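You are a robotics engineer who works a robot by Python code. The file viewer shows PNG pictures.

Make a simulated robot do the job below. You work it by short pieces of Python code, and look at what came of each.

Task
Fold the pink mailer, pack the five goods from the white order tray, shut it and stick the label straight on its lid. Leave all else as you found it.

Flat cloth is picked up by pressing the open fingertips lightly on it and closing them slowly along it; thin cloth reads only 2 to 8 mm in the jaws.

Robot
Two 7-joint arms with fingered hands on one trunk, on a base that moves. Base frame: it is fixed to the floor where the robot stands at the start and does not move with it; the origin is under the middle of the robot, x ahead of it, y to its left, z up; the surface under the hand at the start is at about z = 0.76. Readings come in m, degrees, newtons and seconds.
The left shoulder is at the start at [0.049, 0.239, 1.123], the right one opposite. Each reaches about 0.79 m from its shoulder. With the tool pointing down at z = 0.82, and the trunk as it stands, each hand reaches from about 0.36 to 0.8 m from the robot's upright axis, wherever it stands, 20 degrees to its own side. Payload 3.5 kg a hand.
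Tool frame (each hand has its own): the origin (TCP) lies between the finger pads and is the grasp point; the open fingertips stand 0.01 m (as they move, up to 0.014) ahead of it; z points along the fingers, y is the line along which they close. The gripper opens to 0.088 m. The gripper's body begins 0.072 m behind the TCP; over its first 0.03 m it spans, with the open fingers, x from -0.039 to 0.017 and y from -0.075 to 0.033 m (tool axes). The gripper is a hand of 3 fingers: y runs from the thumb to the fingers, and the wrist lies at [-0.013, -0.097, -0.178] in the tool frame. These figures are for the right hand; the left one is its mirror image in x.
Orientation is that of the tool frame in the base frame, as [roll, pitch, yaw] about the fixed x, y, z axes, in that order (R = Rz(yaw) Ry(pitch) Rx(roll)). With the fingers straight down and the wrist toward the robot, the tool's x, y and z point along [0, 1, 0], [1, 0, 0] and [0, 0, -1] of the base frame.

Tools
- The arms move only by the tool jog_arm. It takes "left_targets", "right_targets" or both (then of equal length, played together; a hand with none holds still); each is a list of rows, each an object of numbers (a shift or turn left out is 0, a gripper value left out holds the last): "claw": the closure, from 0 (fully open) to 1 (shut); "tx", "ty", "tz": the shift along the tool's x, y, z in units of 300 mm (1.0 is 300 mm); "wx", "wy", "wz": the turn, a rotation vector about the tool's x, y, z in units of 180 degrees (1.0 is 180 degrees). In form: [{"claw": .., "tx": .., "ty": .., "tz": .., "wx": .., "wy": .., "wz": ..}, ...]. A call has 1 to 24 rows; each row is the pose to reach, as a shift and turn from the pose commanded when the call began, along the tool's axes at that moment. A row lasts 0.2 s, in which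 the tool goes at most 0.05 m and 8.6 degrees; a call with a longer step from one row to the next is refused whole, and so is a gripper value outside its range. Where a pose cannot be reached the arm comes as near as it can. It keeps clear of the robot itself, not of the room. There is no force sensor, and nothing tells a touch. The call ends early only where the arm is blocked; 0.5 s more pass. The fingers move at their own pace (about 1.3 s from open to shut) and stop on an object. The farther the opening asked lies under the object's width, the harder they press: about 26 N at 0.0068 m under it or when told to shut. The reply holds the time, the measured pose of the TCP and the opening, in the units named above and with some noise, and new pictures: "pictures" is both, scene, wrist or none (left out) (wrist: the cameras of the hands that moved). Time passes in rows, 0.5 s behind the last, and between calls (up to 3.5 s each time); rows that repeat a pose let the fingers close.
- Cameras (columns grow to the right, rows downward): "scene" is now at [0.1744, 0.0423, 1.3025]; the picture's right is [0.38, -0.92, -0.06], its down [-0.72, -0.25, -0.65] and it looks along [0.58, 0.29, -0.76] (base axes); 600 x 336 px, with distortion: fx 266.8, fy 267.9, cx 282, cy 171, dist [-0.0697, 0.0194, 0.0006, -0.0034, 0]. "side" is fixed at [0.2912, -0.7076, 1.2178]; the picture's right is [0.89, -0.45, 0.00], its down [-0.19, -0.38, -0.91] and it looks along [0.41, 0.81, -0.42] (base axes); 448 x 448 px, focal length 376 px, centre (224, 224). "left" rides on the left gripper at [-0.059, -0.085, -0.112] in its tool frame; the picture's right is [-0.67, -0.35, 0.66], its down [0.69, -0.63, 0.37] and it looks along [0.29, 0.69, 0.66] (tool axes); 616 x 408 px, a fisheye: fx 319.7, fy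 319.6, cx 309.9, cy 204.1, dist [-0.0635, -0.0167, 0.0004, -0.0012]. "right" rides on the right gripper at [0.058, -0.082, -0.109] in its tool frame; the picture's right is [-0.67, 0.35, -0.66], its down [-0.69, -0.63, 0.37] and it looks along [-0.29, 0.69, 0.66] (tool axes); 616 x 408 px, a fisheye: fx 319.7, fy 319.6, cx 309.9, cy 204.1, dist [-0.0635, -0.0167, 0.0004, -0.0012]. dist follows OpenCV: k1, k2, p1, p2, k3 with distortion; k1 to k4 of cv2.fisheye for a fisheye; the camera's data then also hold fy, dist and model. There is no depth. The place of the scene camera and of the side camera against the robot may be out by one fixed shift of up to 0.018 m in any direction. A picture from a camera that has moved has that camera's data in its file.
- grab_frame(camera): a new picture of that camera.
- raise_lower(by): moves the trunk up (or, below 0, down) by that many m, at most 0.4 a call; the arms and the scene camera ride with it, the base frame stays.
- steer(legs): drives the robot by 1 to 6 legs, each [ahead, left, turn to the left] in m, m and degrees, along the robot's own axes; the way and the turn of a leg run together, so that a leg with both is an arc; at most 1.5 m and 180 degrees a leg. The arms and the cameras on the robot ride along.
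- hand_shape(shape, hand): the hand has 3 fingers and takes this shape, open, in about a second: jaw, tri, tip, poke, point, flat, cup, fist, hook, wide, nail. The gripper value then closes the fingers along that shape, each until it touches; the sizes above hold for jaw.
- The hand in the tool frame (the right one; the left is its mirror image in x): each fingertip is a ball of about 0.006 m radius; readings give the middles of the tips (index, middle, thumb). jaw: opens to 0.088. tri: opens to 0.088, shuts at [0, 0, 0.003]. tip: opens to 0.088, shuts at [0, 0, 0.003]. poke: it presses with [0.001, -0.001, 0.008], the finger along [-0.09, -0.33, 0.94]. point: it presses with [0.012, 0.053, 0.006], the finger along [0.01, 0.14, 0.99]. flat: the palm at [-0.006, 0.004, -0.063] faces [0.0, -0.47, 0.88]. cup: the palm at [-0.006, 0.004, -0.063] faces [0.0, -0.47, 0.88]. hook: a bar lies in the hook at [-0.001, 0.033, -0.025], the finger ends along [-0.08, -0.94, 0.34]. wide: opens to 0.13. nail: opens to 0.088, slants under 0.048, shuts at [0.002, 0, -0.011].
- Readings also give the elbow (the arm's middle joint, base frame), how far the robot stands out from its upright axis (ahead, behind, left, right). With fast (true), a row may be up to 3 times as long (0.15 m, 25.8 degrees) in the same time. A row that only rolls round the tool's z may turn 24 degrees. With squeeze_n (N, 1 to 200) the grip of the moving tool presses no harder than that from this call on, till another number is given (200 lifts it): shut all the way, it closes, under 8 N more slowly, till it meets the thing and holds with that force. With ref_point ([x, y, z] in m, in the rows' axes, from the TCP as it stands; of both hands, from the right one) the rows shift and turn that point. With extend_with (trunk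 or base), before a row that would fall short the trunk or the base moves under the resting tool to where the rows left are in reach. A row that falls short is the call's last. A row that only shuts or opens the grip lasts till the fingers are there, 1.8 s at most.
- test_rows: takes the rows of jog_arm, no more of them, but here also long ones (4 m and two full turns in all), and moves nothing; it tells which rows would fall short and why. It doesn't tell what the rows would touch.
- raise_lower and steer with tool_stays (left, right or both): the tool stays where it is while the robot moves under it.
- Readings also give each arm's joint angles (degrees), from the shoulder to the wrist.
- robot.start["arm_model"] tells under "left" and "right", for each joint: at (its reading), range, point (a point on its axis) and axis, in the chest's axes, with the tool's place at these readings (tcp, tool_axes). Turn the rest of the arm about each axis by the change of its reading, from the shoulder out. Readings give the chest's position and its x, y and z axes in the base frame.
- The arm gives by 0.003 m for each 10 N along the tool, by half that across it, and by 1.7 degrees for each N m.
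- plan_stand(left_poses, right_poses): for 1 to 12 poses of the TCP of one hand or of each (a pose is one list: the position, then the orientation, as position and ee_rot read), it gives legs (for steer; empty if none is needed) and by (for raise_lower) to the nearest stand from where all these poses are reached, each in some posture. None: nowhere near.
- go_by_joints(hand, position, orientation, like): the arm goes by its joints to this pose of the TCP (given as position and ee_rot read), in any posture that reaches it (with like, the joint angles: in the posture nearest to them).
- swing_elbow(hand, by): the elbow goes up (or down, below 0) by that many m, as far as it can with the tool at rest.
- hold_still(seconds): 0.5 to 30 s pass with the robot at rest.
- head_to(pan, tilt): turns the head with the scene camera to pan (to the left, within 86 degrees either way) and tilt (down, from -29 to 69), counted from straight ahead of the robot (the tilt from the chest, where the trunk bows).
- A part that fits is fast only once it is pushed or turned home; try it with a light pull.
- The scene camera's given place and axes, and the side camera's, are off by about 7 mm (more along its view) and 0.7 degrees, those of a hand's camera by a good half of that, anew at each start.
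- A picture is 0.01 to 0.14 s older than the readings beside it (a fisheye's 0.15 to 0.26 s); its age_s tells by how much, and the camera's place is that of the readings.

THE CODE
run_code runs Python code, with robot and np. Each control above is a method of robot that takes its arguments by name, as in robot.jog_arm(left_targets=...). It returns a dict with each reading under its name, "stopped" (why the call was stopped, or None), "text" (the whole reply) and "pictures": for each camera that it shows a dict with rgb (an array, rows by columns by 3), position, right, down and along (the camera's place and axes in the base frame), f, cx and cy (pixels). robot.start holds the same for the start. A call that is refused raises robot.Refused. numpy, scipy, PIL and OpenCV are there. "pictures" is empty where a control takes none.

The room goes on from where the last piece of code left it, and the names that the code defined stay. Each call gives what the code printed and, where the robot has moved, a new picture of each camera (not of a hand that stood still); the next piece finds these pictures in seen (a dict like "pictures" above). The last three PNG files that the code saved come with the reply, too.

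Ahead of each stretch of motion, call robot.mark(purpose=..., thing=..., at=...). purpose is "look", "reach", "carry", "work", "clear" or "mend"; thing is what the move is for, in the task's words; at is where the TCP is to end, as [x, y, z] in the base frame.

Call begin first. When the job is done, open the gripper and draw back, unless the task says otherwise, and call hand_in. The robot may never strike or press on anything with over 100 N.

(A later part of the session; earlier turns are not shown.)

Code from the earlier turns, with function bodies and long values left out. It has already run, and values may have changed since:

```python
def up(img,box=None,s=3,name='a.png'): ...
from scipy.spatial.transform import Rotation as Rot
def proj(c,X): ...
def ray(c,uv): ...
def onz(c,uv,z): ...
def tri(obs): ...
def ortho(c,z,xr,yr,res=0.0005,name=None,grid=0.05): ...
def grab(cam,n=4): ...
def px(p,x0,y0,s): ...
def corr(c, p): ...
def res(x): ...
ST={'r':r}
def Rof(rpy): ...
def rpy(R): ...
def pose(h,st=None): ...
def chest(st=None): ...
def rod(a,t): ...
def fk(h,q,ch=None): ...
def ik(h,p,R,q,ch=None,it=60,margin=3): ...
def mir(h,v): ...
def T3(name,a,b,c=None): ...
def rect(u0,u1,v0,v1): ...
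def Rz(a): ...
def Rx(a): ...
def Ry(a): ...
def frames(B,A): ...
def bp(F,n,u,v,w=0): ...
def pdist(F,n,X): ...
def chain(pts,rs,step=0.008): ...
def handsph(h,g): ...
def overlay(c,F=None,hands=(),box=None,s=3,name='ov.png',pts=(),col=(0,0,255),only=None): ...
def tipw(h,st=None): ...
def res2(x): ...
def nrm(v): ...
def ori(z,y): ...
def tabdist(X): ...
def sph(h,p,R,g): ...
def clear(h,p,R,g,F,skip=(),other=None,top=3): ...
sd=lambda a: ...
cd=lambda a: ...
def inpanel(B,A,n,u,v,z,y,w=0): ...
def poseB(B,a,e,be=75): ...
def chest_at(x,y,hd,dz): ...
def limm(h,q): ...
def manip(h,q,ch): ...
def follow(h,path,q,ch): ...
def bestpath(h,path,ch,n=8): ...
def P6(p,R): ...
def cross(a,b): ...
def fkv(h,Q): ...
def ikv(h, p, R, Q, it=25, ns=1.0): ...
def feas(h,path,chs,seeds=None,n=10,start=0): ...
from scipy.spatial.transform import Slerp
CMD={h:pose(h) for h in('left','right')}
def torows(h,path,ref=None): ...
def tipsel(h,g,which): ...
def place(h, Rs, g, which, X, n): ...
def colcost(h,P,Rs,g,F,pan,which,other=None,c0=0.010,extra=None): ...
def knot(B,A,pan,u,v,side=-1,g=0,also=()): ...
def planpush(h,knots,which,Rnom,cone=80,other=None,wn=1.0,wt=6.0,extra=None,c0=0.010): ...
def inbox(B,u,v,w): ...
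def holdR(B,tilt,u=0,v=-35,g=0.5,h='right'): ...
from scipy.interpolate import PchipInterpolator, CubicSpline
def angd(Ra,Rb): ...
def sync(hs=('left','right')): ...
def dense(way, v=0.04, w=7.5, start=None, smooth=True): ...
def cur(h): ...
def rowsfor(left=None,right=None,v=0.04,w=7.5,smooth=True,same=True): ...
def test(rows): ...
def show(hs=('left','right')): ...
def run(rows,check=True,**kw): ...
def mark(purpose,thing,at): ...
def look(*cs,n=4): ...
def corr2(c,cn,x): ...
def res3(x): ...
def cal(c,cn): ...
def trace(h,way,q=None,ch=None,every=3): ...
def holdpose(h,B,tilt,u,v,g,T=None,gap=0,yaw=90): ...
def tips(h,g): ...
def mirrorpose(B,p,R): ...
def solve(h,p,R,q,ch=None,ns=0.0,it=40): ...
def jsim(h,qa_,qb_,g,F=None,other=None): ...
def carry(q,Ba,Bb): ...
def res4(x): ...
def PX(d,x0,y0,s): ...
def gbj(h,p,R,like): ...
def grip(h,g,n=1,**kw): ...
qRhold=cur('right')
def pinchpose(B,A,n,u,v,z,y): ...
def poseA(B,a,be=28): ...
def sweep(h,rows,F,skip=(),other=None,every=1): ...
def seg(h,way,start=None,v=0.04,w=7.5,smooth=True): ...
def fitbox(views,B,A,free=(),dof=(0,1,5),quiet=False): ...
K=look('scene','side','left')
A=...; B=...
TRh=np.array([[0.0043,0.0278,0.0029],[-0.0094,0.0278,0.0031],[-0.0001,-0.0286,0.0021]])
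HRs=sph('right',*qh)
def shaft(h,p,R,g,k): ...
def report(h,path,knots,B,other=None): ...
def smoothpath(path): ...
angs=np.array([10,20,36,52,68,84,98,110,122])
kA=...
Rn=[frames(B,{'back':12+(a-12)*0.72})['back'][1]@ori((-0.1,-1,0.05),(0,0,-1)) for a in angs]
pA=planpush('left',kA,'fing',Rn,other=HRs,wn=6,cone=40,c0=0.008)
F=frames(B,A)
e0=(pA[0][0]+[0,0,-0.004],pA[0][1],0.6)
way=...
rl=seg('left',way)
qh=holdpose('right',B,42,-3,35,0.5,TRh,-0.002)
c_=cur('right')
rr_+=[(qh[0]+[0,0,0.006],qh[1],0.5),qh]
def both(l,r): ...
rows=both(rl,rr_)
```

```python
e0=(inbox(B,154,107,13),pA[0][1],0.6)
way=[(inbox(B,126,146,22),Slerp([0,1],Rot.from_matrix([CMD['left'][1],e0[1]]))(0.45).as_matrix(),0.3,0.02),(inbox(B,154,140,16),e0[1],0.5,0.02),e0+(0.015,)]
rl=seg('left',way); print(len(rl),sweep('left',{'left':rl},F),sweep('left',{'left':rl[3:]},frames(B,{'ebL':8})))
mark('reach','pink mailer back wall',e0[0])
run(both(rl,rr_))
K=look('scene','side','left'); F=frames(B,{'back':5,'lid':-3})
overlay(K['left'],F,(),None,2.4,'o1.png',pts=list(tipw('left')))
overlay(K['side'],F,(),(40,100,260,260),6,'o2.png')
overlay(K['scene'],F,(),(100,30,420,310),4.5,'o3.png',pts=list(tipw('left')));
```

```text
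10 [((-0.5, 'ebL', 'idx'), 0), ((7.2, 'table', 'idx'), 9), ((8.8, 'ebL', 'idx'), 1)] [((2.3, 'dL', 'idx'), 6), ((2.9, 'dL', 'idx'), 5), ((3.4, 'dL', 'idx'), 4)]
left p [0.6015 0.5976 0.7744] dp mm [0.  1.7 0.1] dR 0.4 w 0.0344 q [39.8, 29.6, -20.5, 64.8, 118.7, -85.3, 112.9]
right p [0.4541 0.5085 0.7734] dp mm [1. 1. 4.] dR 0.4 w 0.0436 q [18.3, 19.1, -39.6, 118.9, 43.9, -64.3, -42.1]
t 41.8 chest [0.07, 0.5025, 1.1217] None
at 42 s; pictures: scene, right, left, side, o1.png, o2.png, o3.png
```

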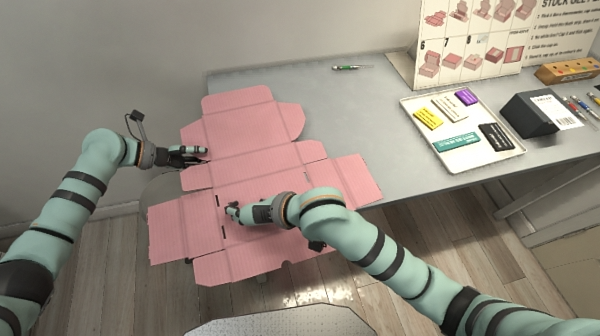

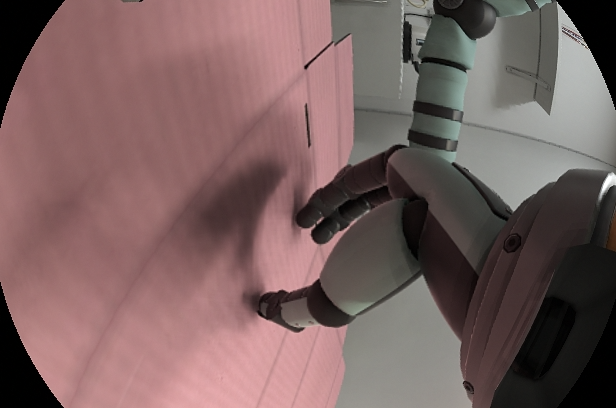

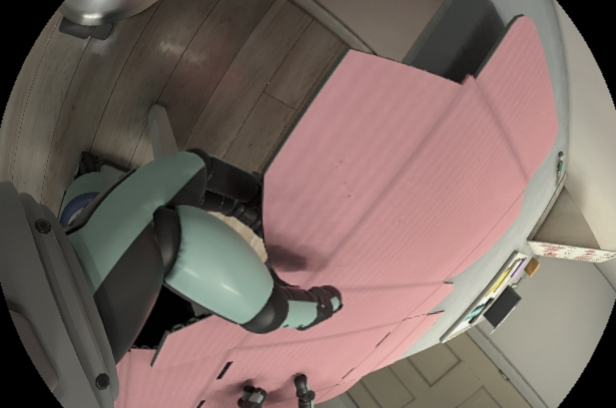

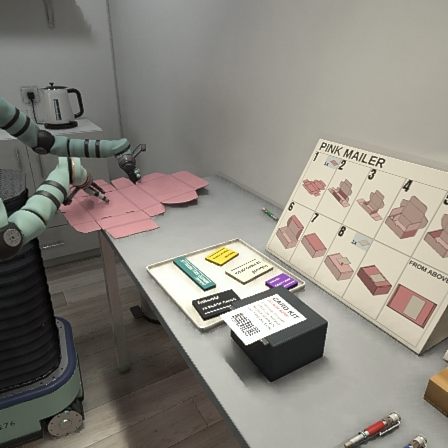

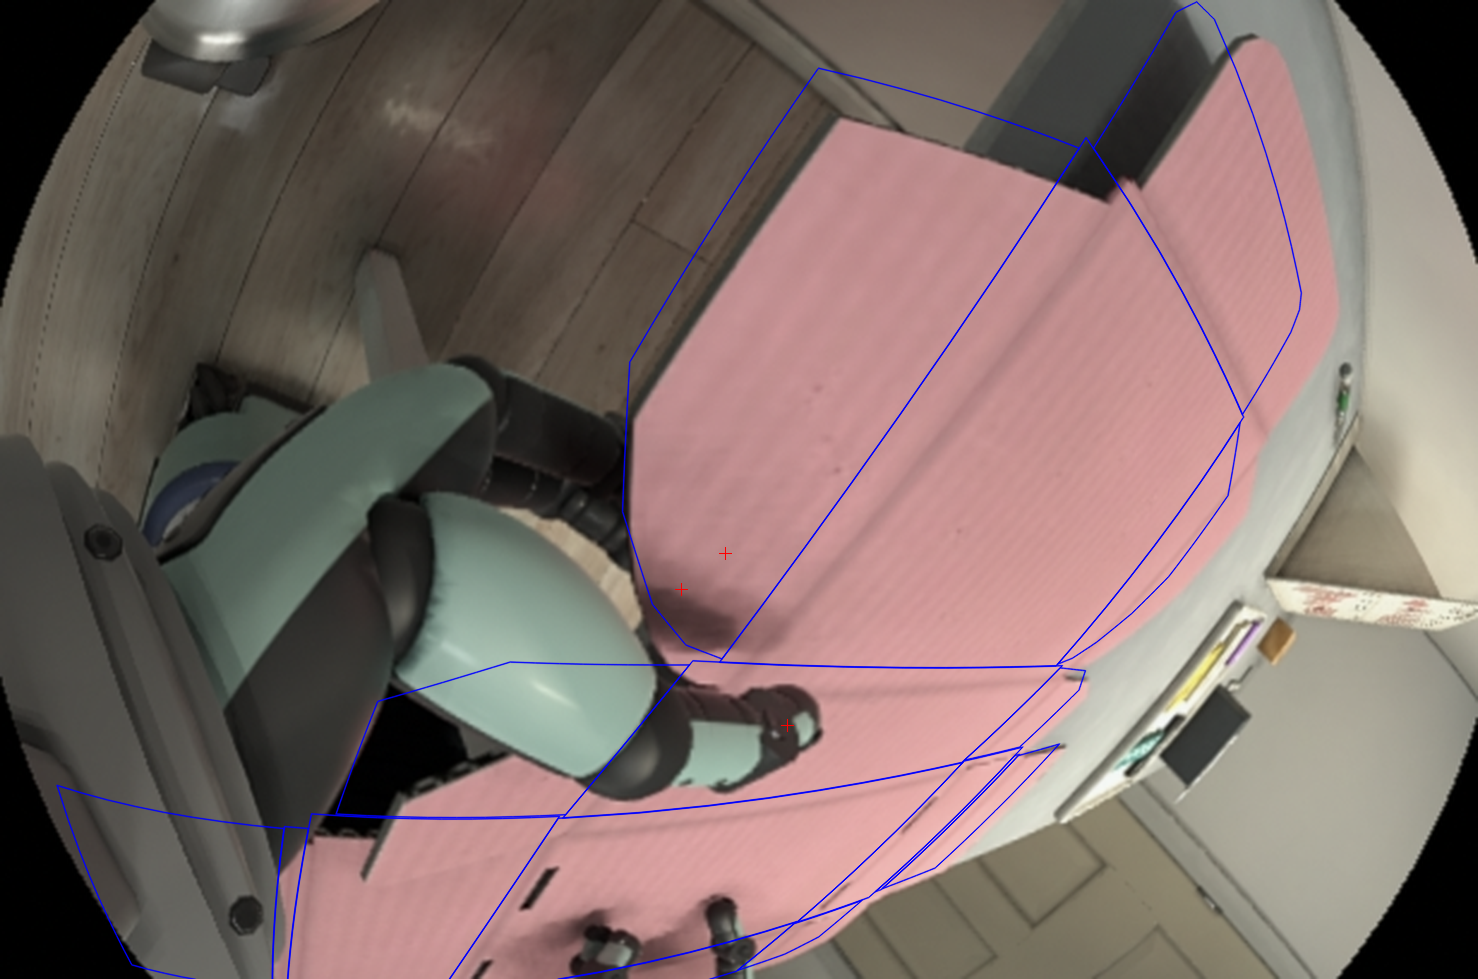

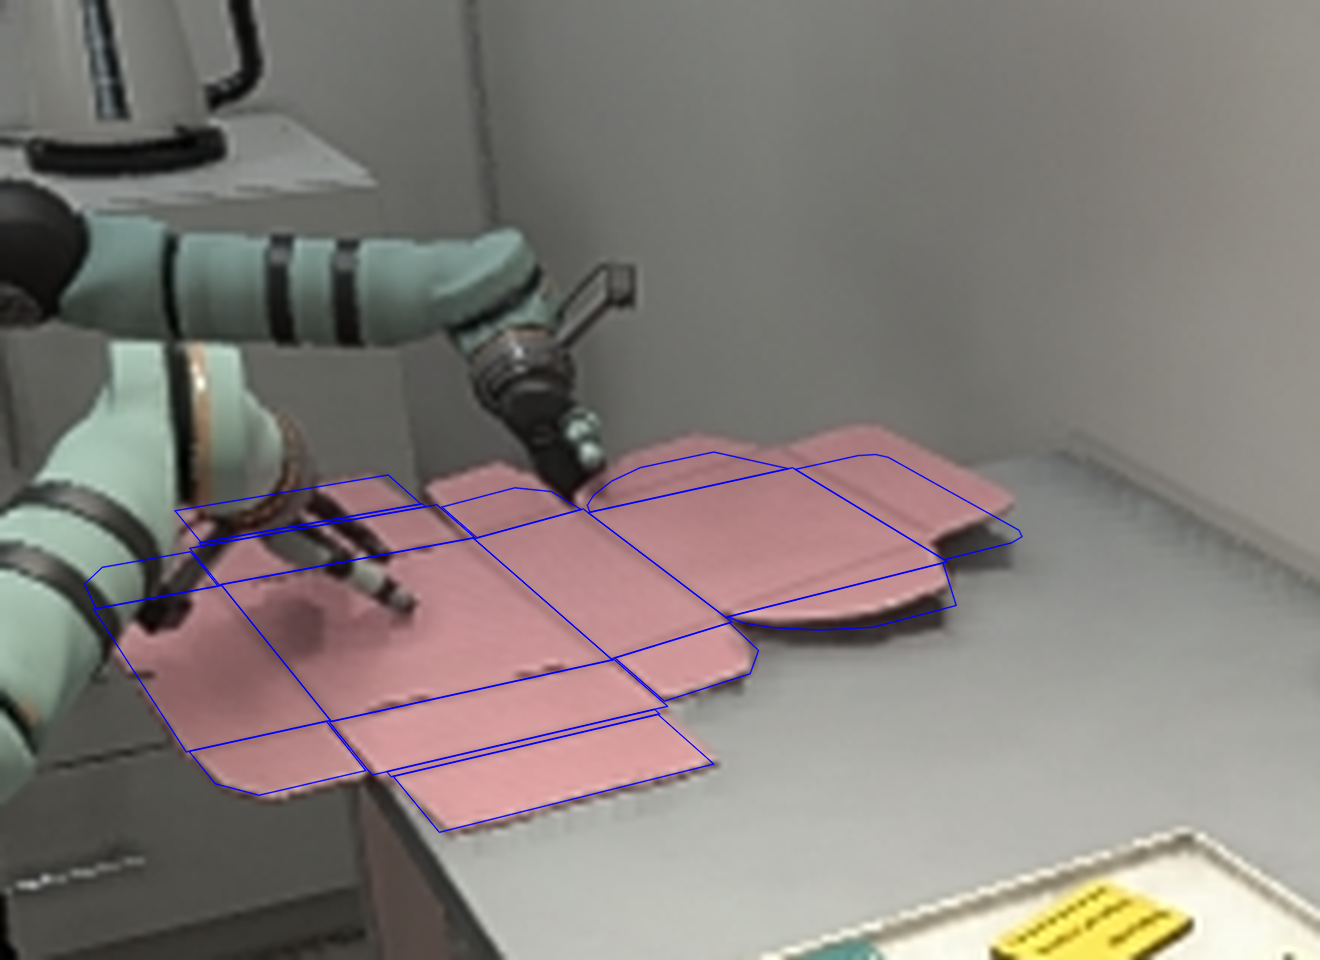

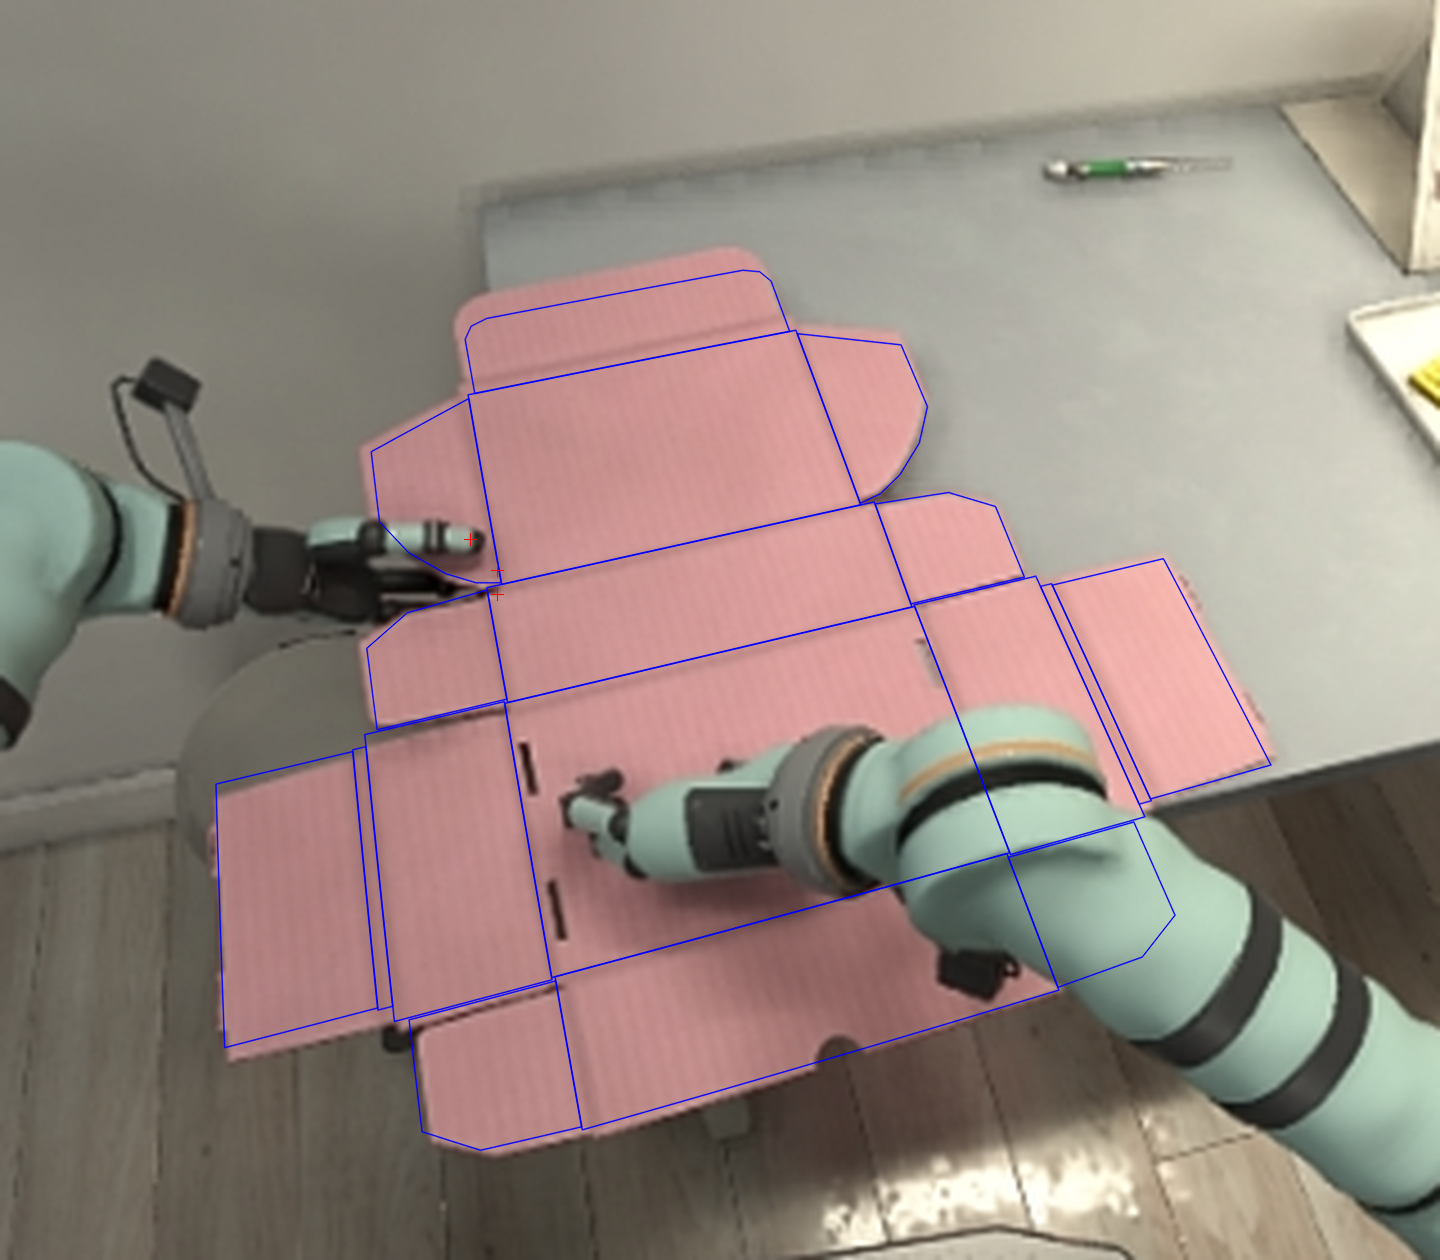

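```python
Bn,A=fitbox([(K['scene'],PX(dict(BFL=(560,987),BBR=(911,605),HR=(862,503),IBL=(217,795),IFL=(229,1060),IBR=(1161,555),IFR=(1274,762),FTL=(592,1138),EFL=(428,1140),DFL=(360,449),DFR=(900,333),LR=(792,320),LL=(459,390),EBR=(993,503)),100,30,4.5))],B,A,free=('back',))
pA=[carry(q,B,Bn) for q in pA]; B=Bn
def arc(h,path,ts):
    # path indexed 0..n-1, sample at fractional indices with smooth interpolation
    I=np.arange(len(path)); fp=CubicSpline(I,np.array([q[0] for q in path])); fr=Slerp(I,Rot.from_matrix([q[1] for q in path]))
    return [(fp(t),fr(t).as_matrix(),float(np.interp(t,I,[q[2] for q in path]))) for t in ts]
def atA(al): return arc('left',pA,np.interp(al,angs,np.arange(len(angs))))
rl=[(pA[0][0]+(CMD['left'][0]-pA[0][0])*0.4,pA[0][1],0.6)]+atA([12,20,29,38,47,56,65,74,83,92,101,109,115,118])
mark('work','pink mailer back wall',rl[-1][0])
run({'left':rl}); show(); print(ST['r']['left_fingertips'])
K=look('scene','side'); F=frames(B,{'back':118,'ebL':9})
overlay(K['side'],F,(),(0,60,220,260),6,'o2.png')
overlay(K['scene'],F,(),(100,30,420,310),4.5,'o3.png',pts=list(tipw('left')));
```

```text
box [0.4578 0.4719 0.7613] rpy [0.  0.  7.1] {'back': 9.1, 'lid': -4.2, 'ebL': 8.3} res [0.7 0.9 0.4 0.3 0.2 0.3 0.4 0.2 0.5 0.3 0.6 0.5 0.4 0.6]
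left p [0.4657 0.5658 0.8427] dp mm [-0.3  0.3  0.6] dR 0.5 w 0.0352 q [-2.9, 19.6, -15.2, 116.7, 84.8, -30.4, 38.4]
t 45.3 chest [0.0686, 0.5027, 1.1216] None
left p [0.4657 0.5658 0.8427] dp mm [-0.3  0.3  0.6] dR 0.5 w 0.0352 q [-2.9, 19.6, -15.2, 116.7, 84.8, -30.4, 38.4]
right p [0.4524 0.5082 0.7745] dp mm [-0.7  0.7  5.1] dR 0.4 w 0.0441 q [18.5, 19.1, -39.7, 118.7, 43.9, -64.7, -42.1]
t 45.3 chest [0.0686, 0.5027, 1.1216] None
[[-0.0047, 0.0223, 0.0038], [0.0104, 0.022, 0.0034], [-0.0002, -0.0242, 0.0019]]
at 45 s; pictures: scene, left, side, o2.png, o3.png
```

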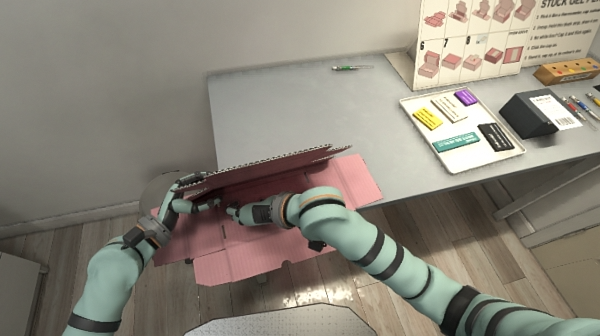

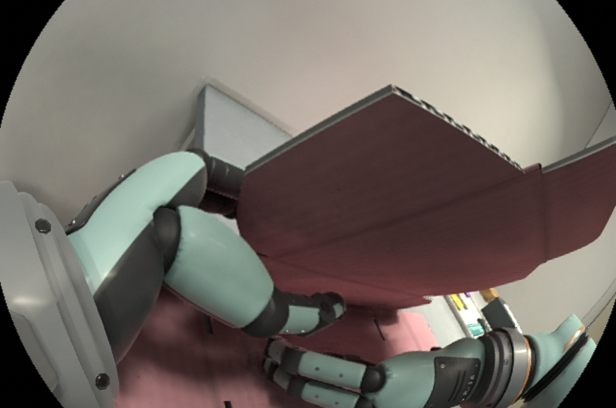

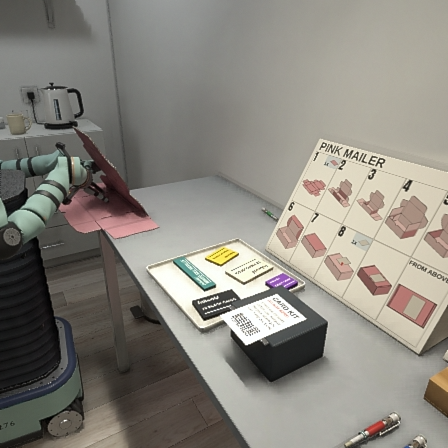

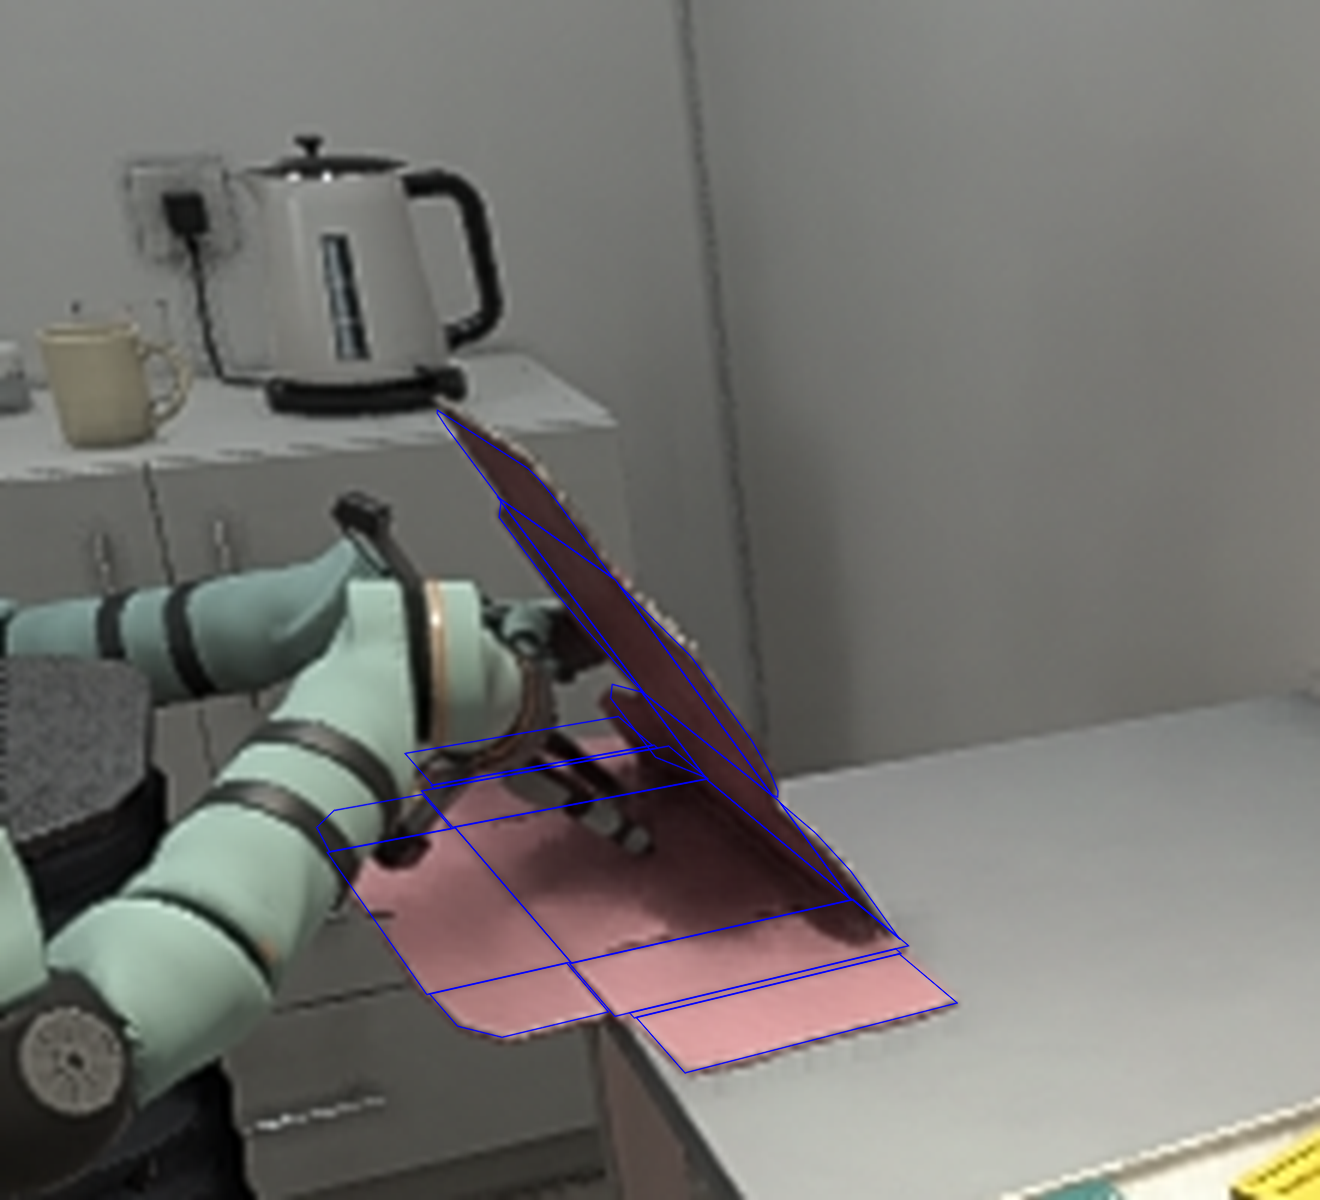

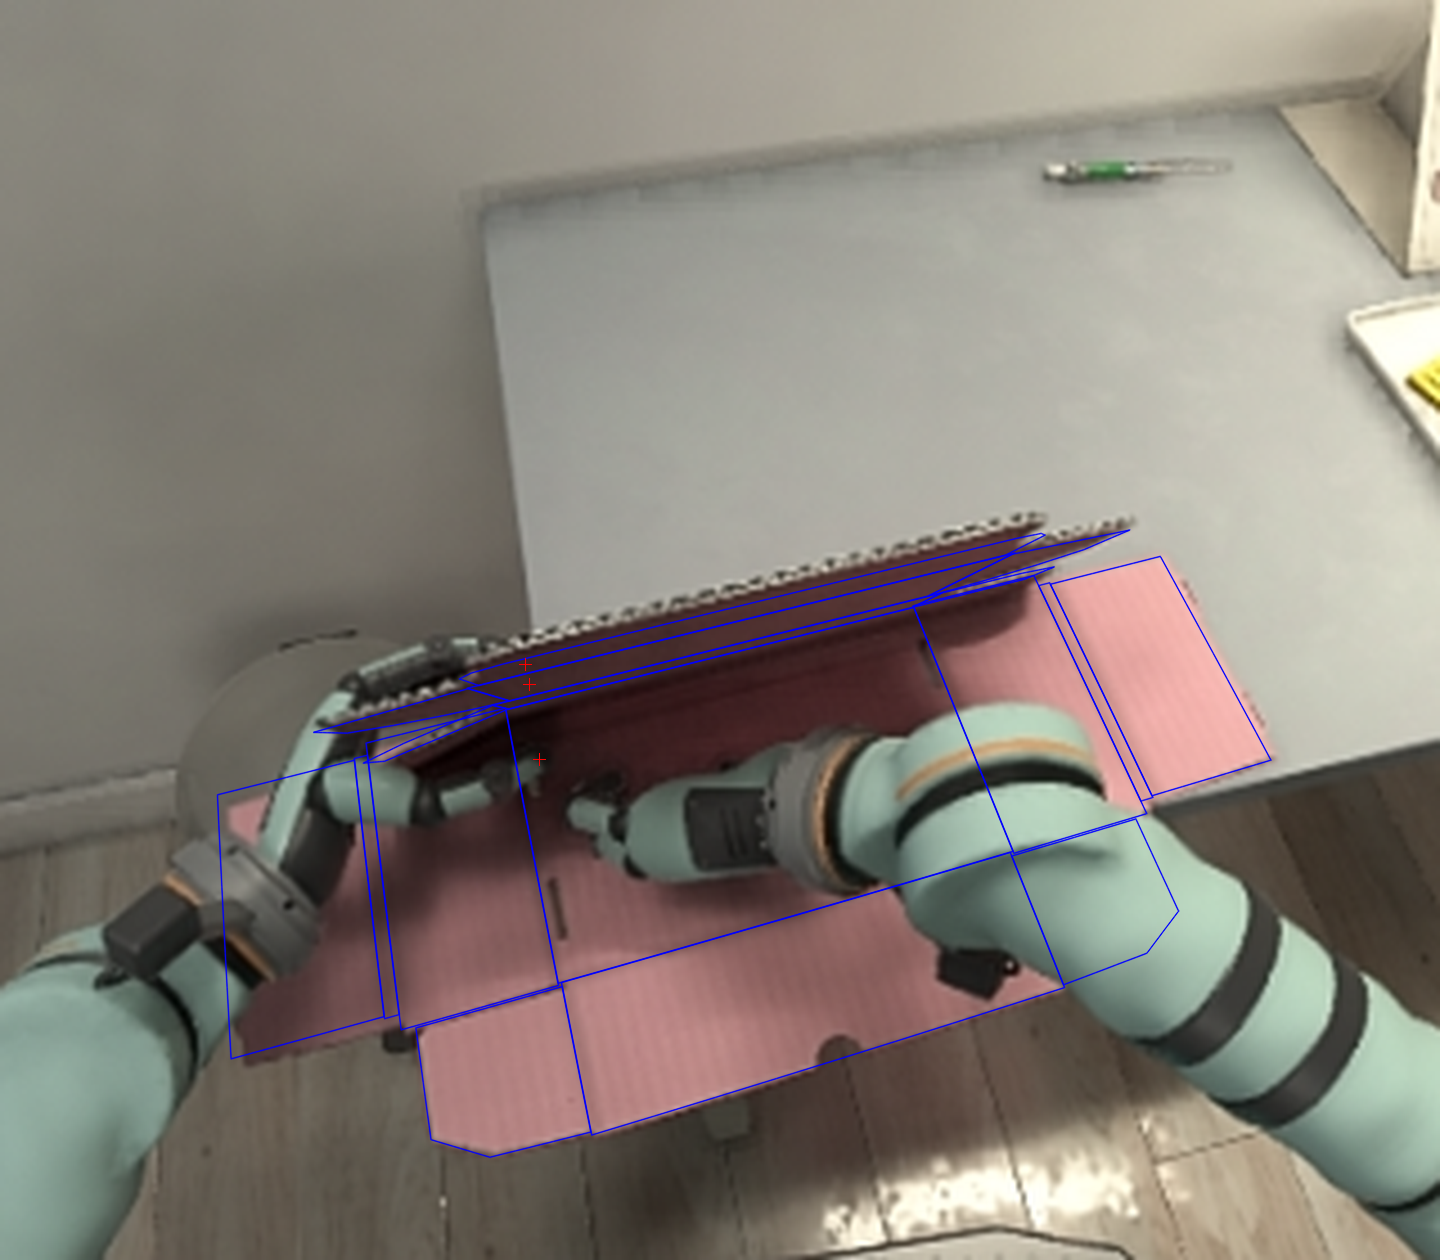

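```python
rl=atA([112,103,94,86,80])
mark('work','pink mailer back wall',rl[-1][0])
run({'left':rl}); 
K=look('scene','side','left'); F=frames(B,{'back':90,'ebL':9})
overlay(K['side'],F,(),(0,60,220,260),6,'o2.png')
overlay(K['left'],F,(),None,2.4,'o1.png',pts=list(tipw('left')))
overlay(K['scene'],F,(),(100,30,420,310),4.5,'o3.png',pts=list(tipw('left')));
```

```text
left p [0.5227 0.574  0.8544] dp mm [0.8 0.3 0.3] dR 0.2 w 0.0352 q [12.2, 26.3, -12.7, 112.5, 79.2, -52.8, 88.6]
t 46.8 chest [0.0693, 0.5023, 1.1208] None
at 47 s; pictures: scene, left, side, o2.png, o1.png, o3.png
```

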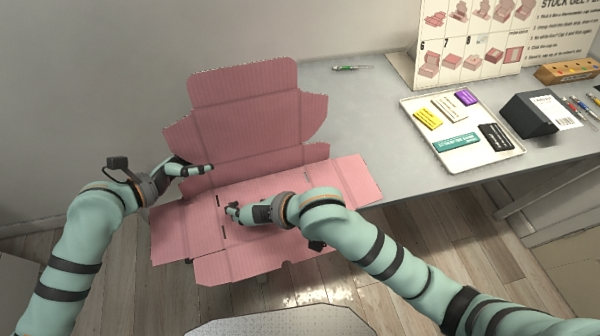

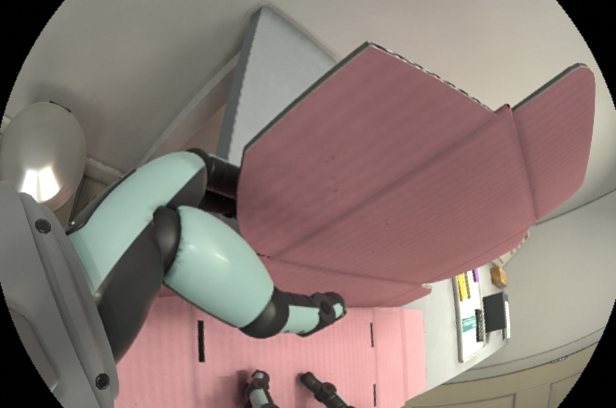

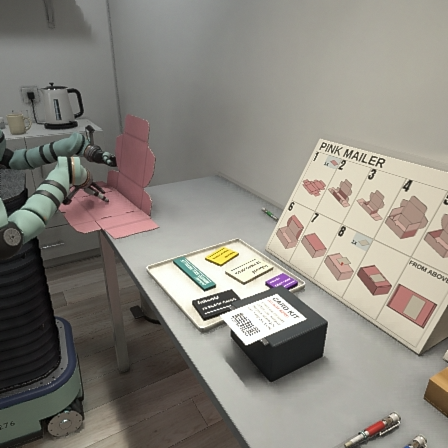

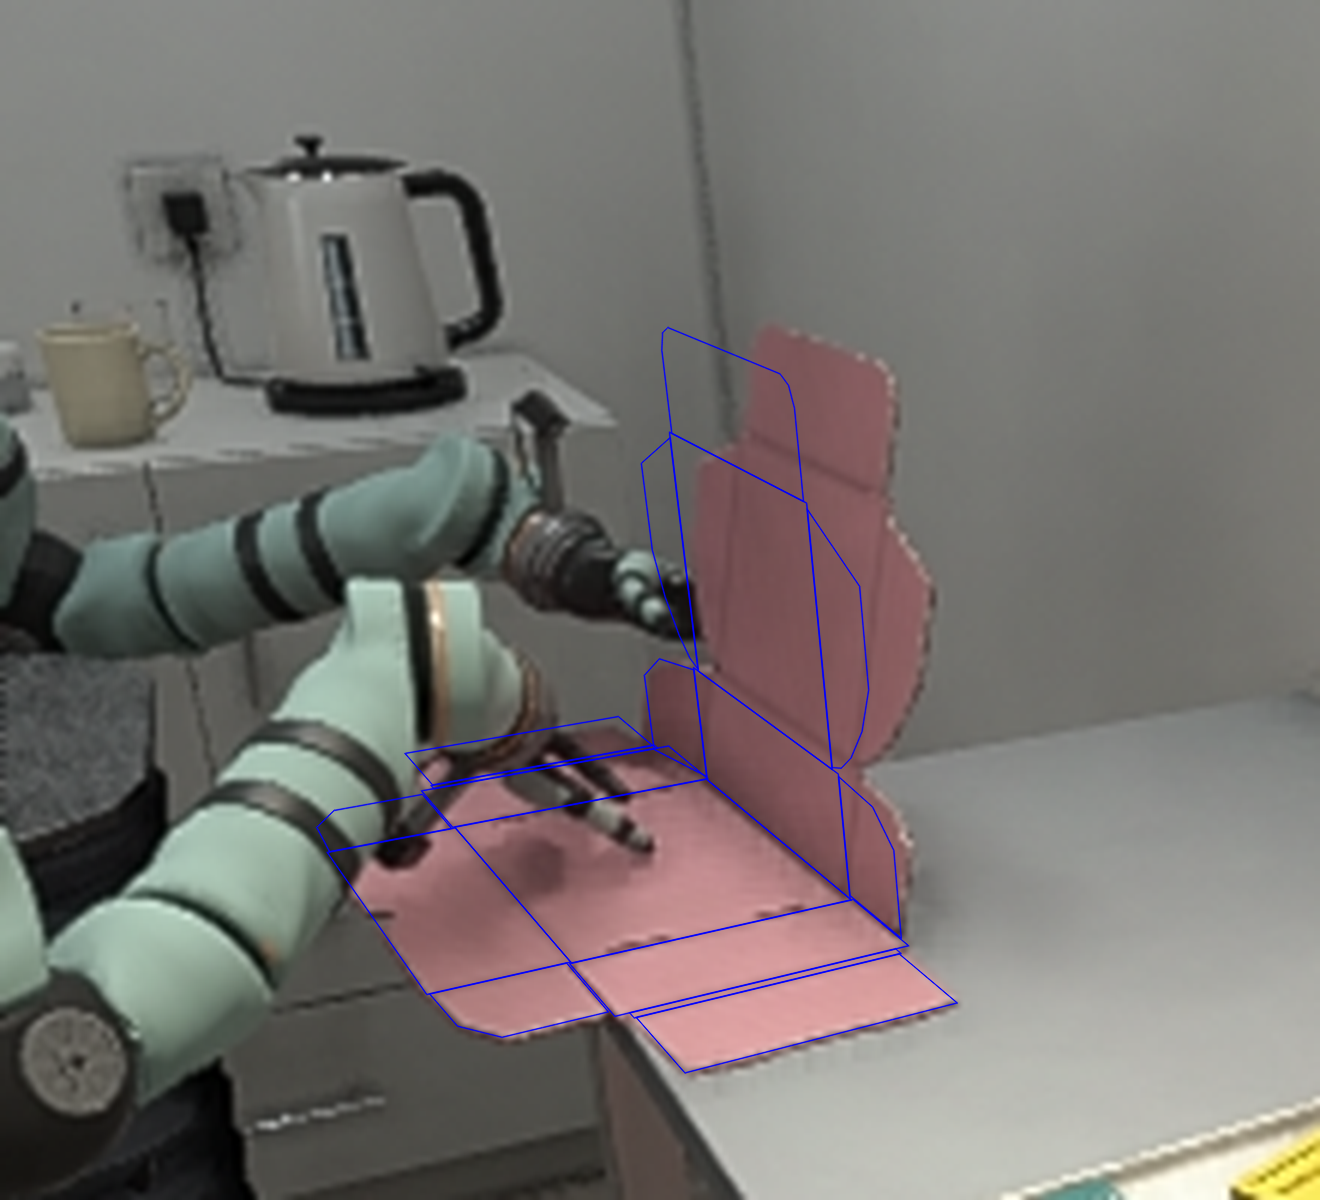

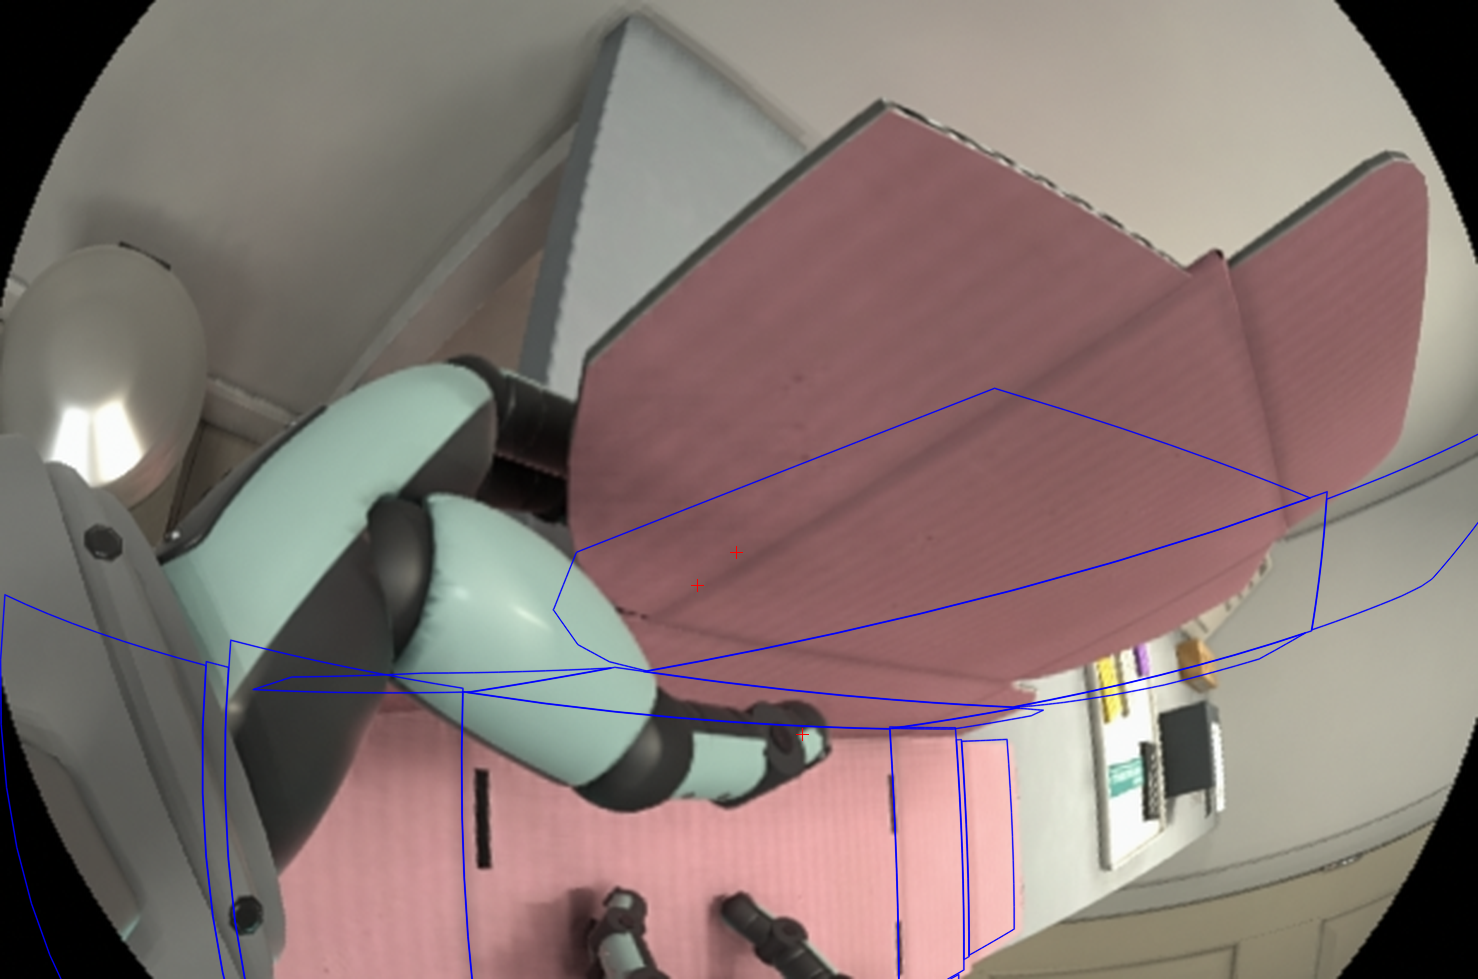

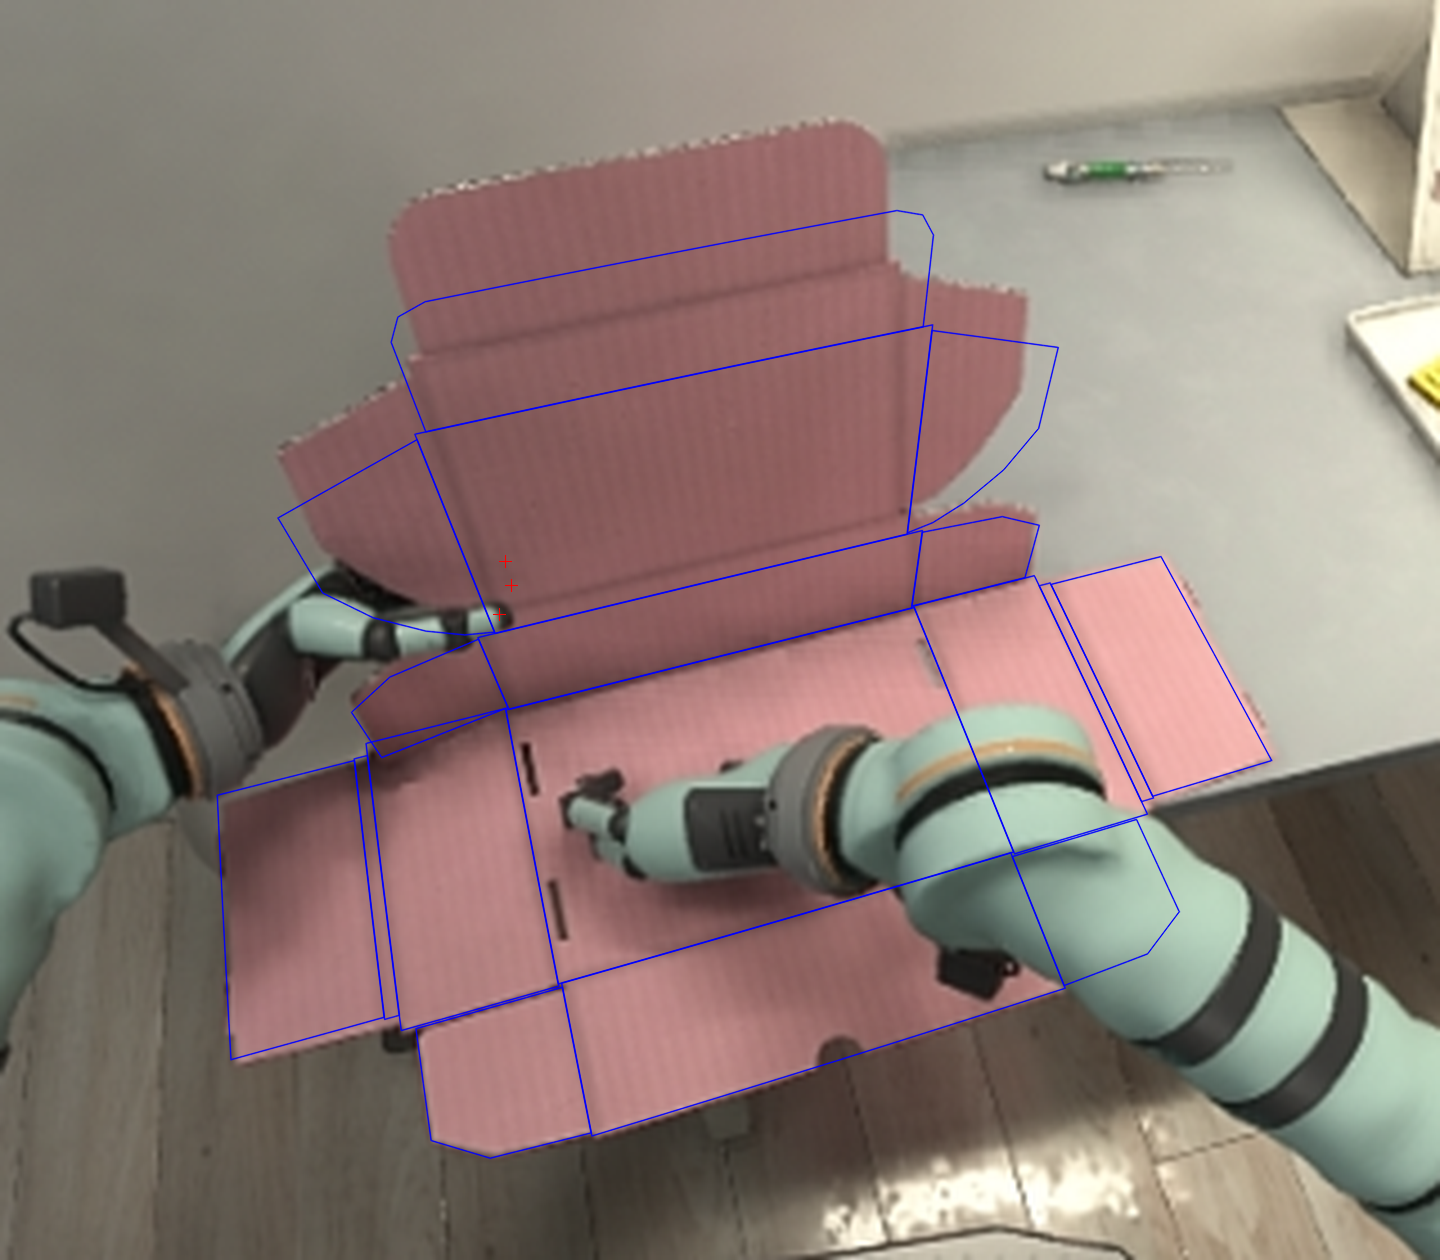

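```python
rl=atA([72,64,57])
mark('work','pink mailer back wall',rl[-1][0])
run({'left':rl}); 
K=look('scene','side','left'); F=frames(B,{'back':70,'ebL':9})
overlay(K['side'],F,(),(0,60,220,260),6,'o2.png')
overlay(K['left'],F,(),None,2.4,'o1.png',pts=list(tipw('left')))
overlay(K['scene'],F,(),(100,30,420,310),4.5,'o3.png',pts=list(tipw('left')));
```

```text
left p [0.5546 0.5782 0.8449] dp mm [-0.1  0.3  1. ] dR 0.1 w 0.0354 q [20.6, 29.1, -13.8, 103.7, 87.6, -61.3, 103.0]
t 47.9 chest [0.0695, 0.5025, 1.1206] None
at 48 s; pictures: scene, left, side, o2.png, o1.png, o3.png
```

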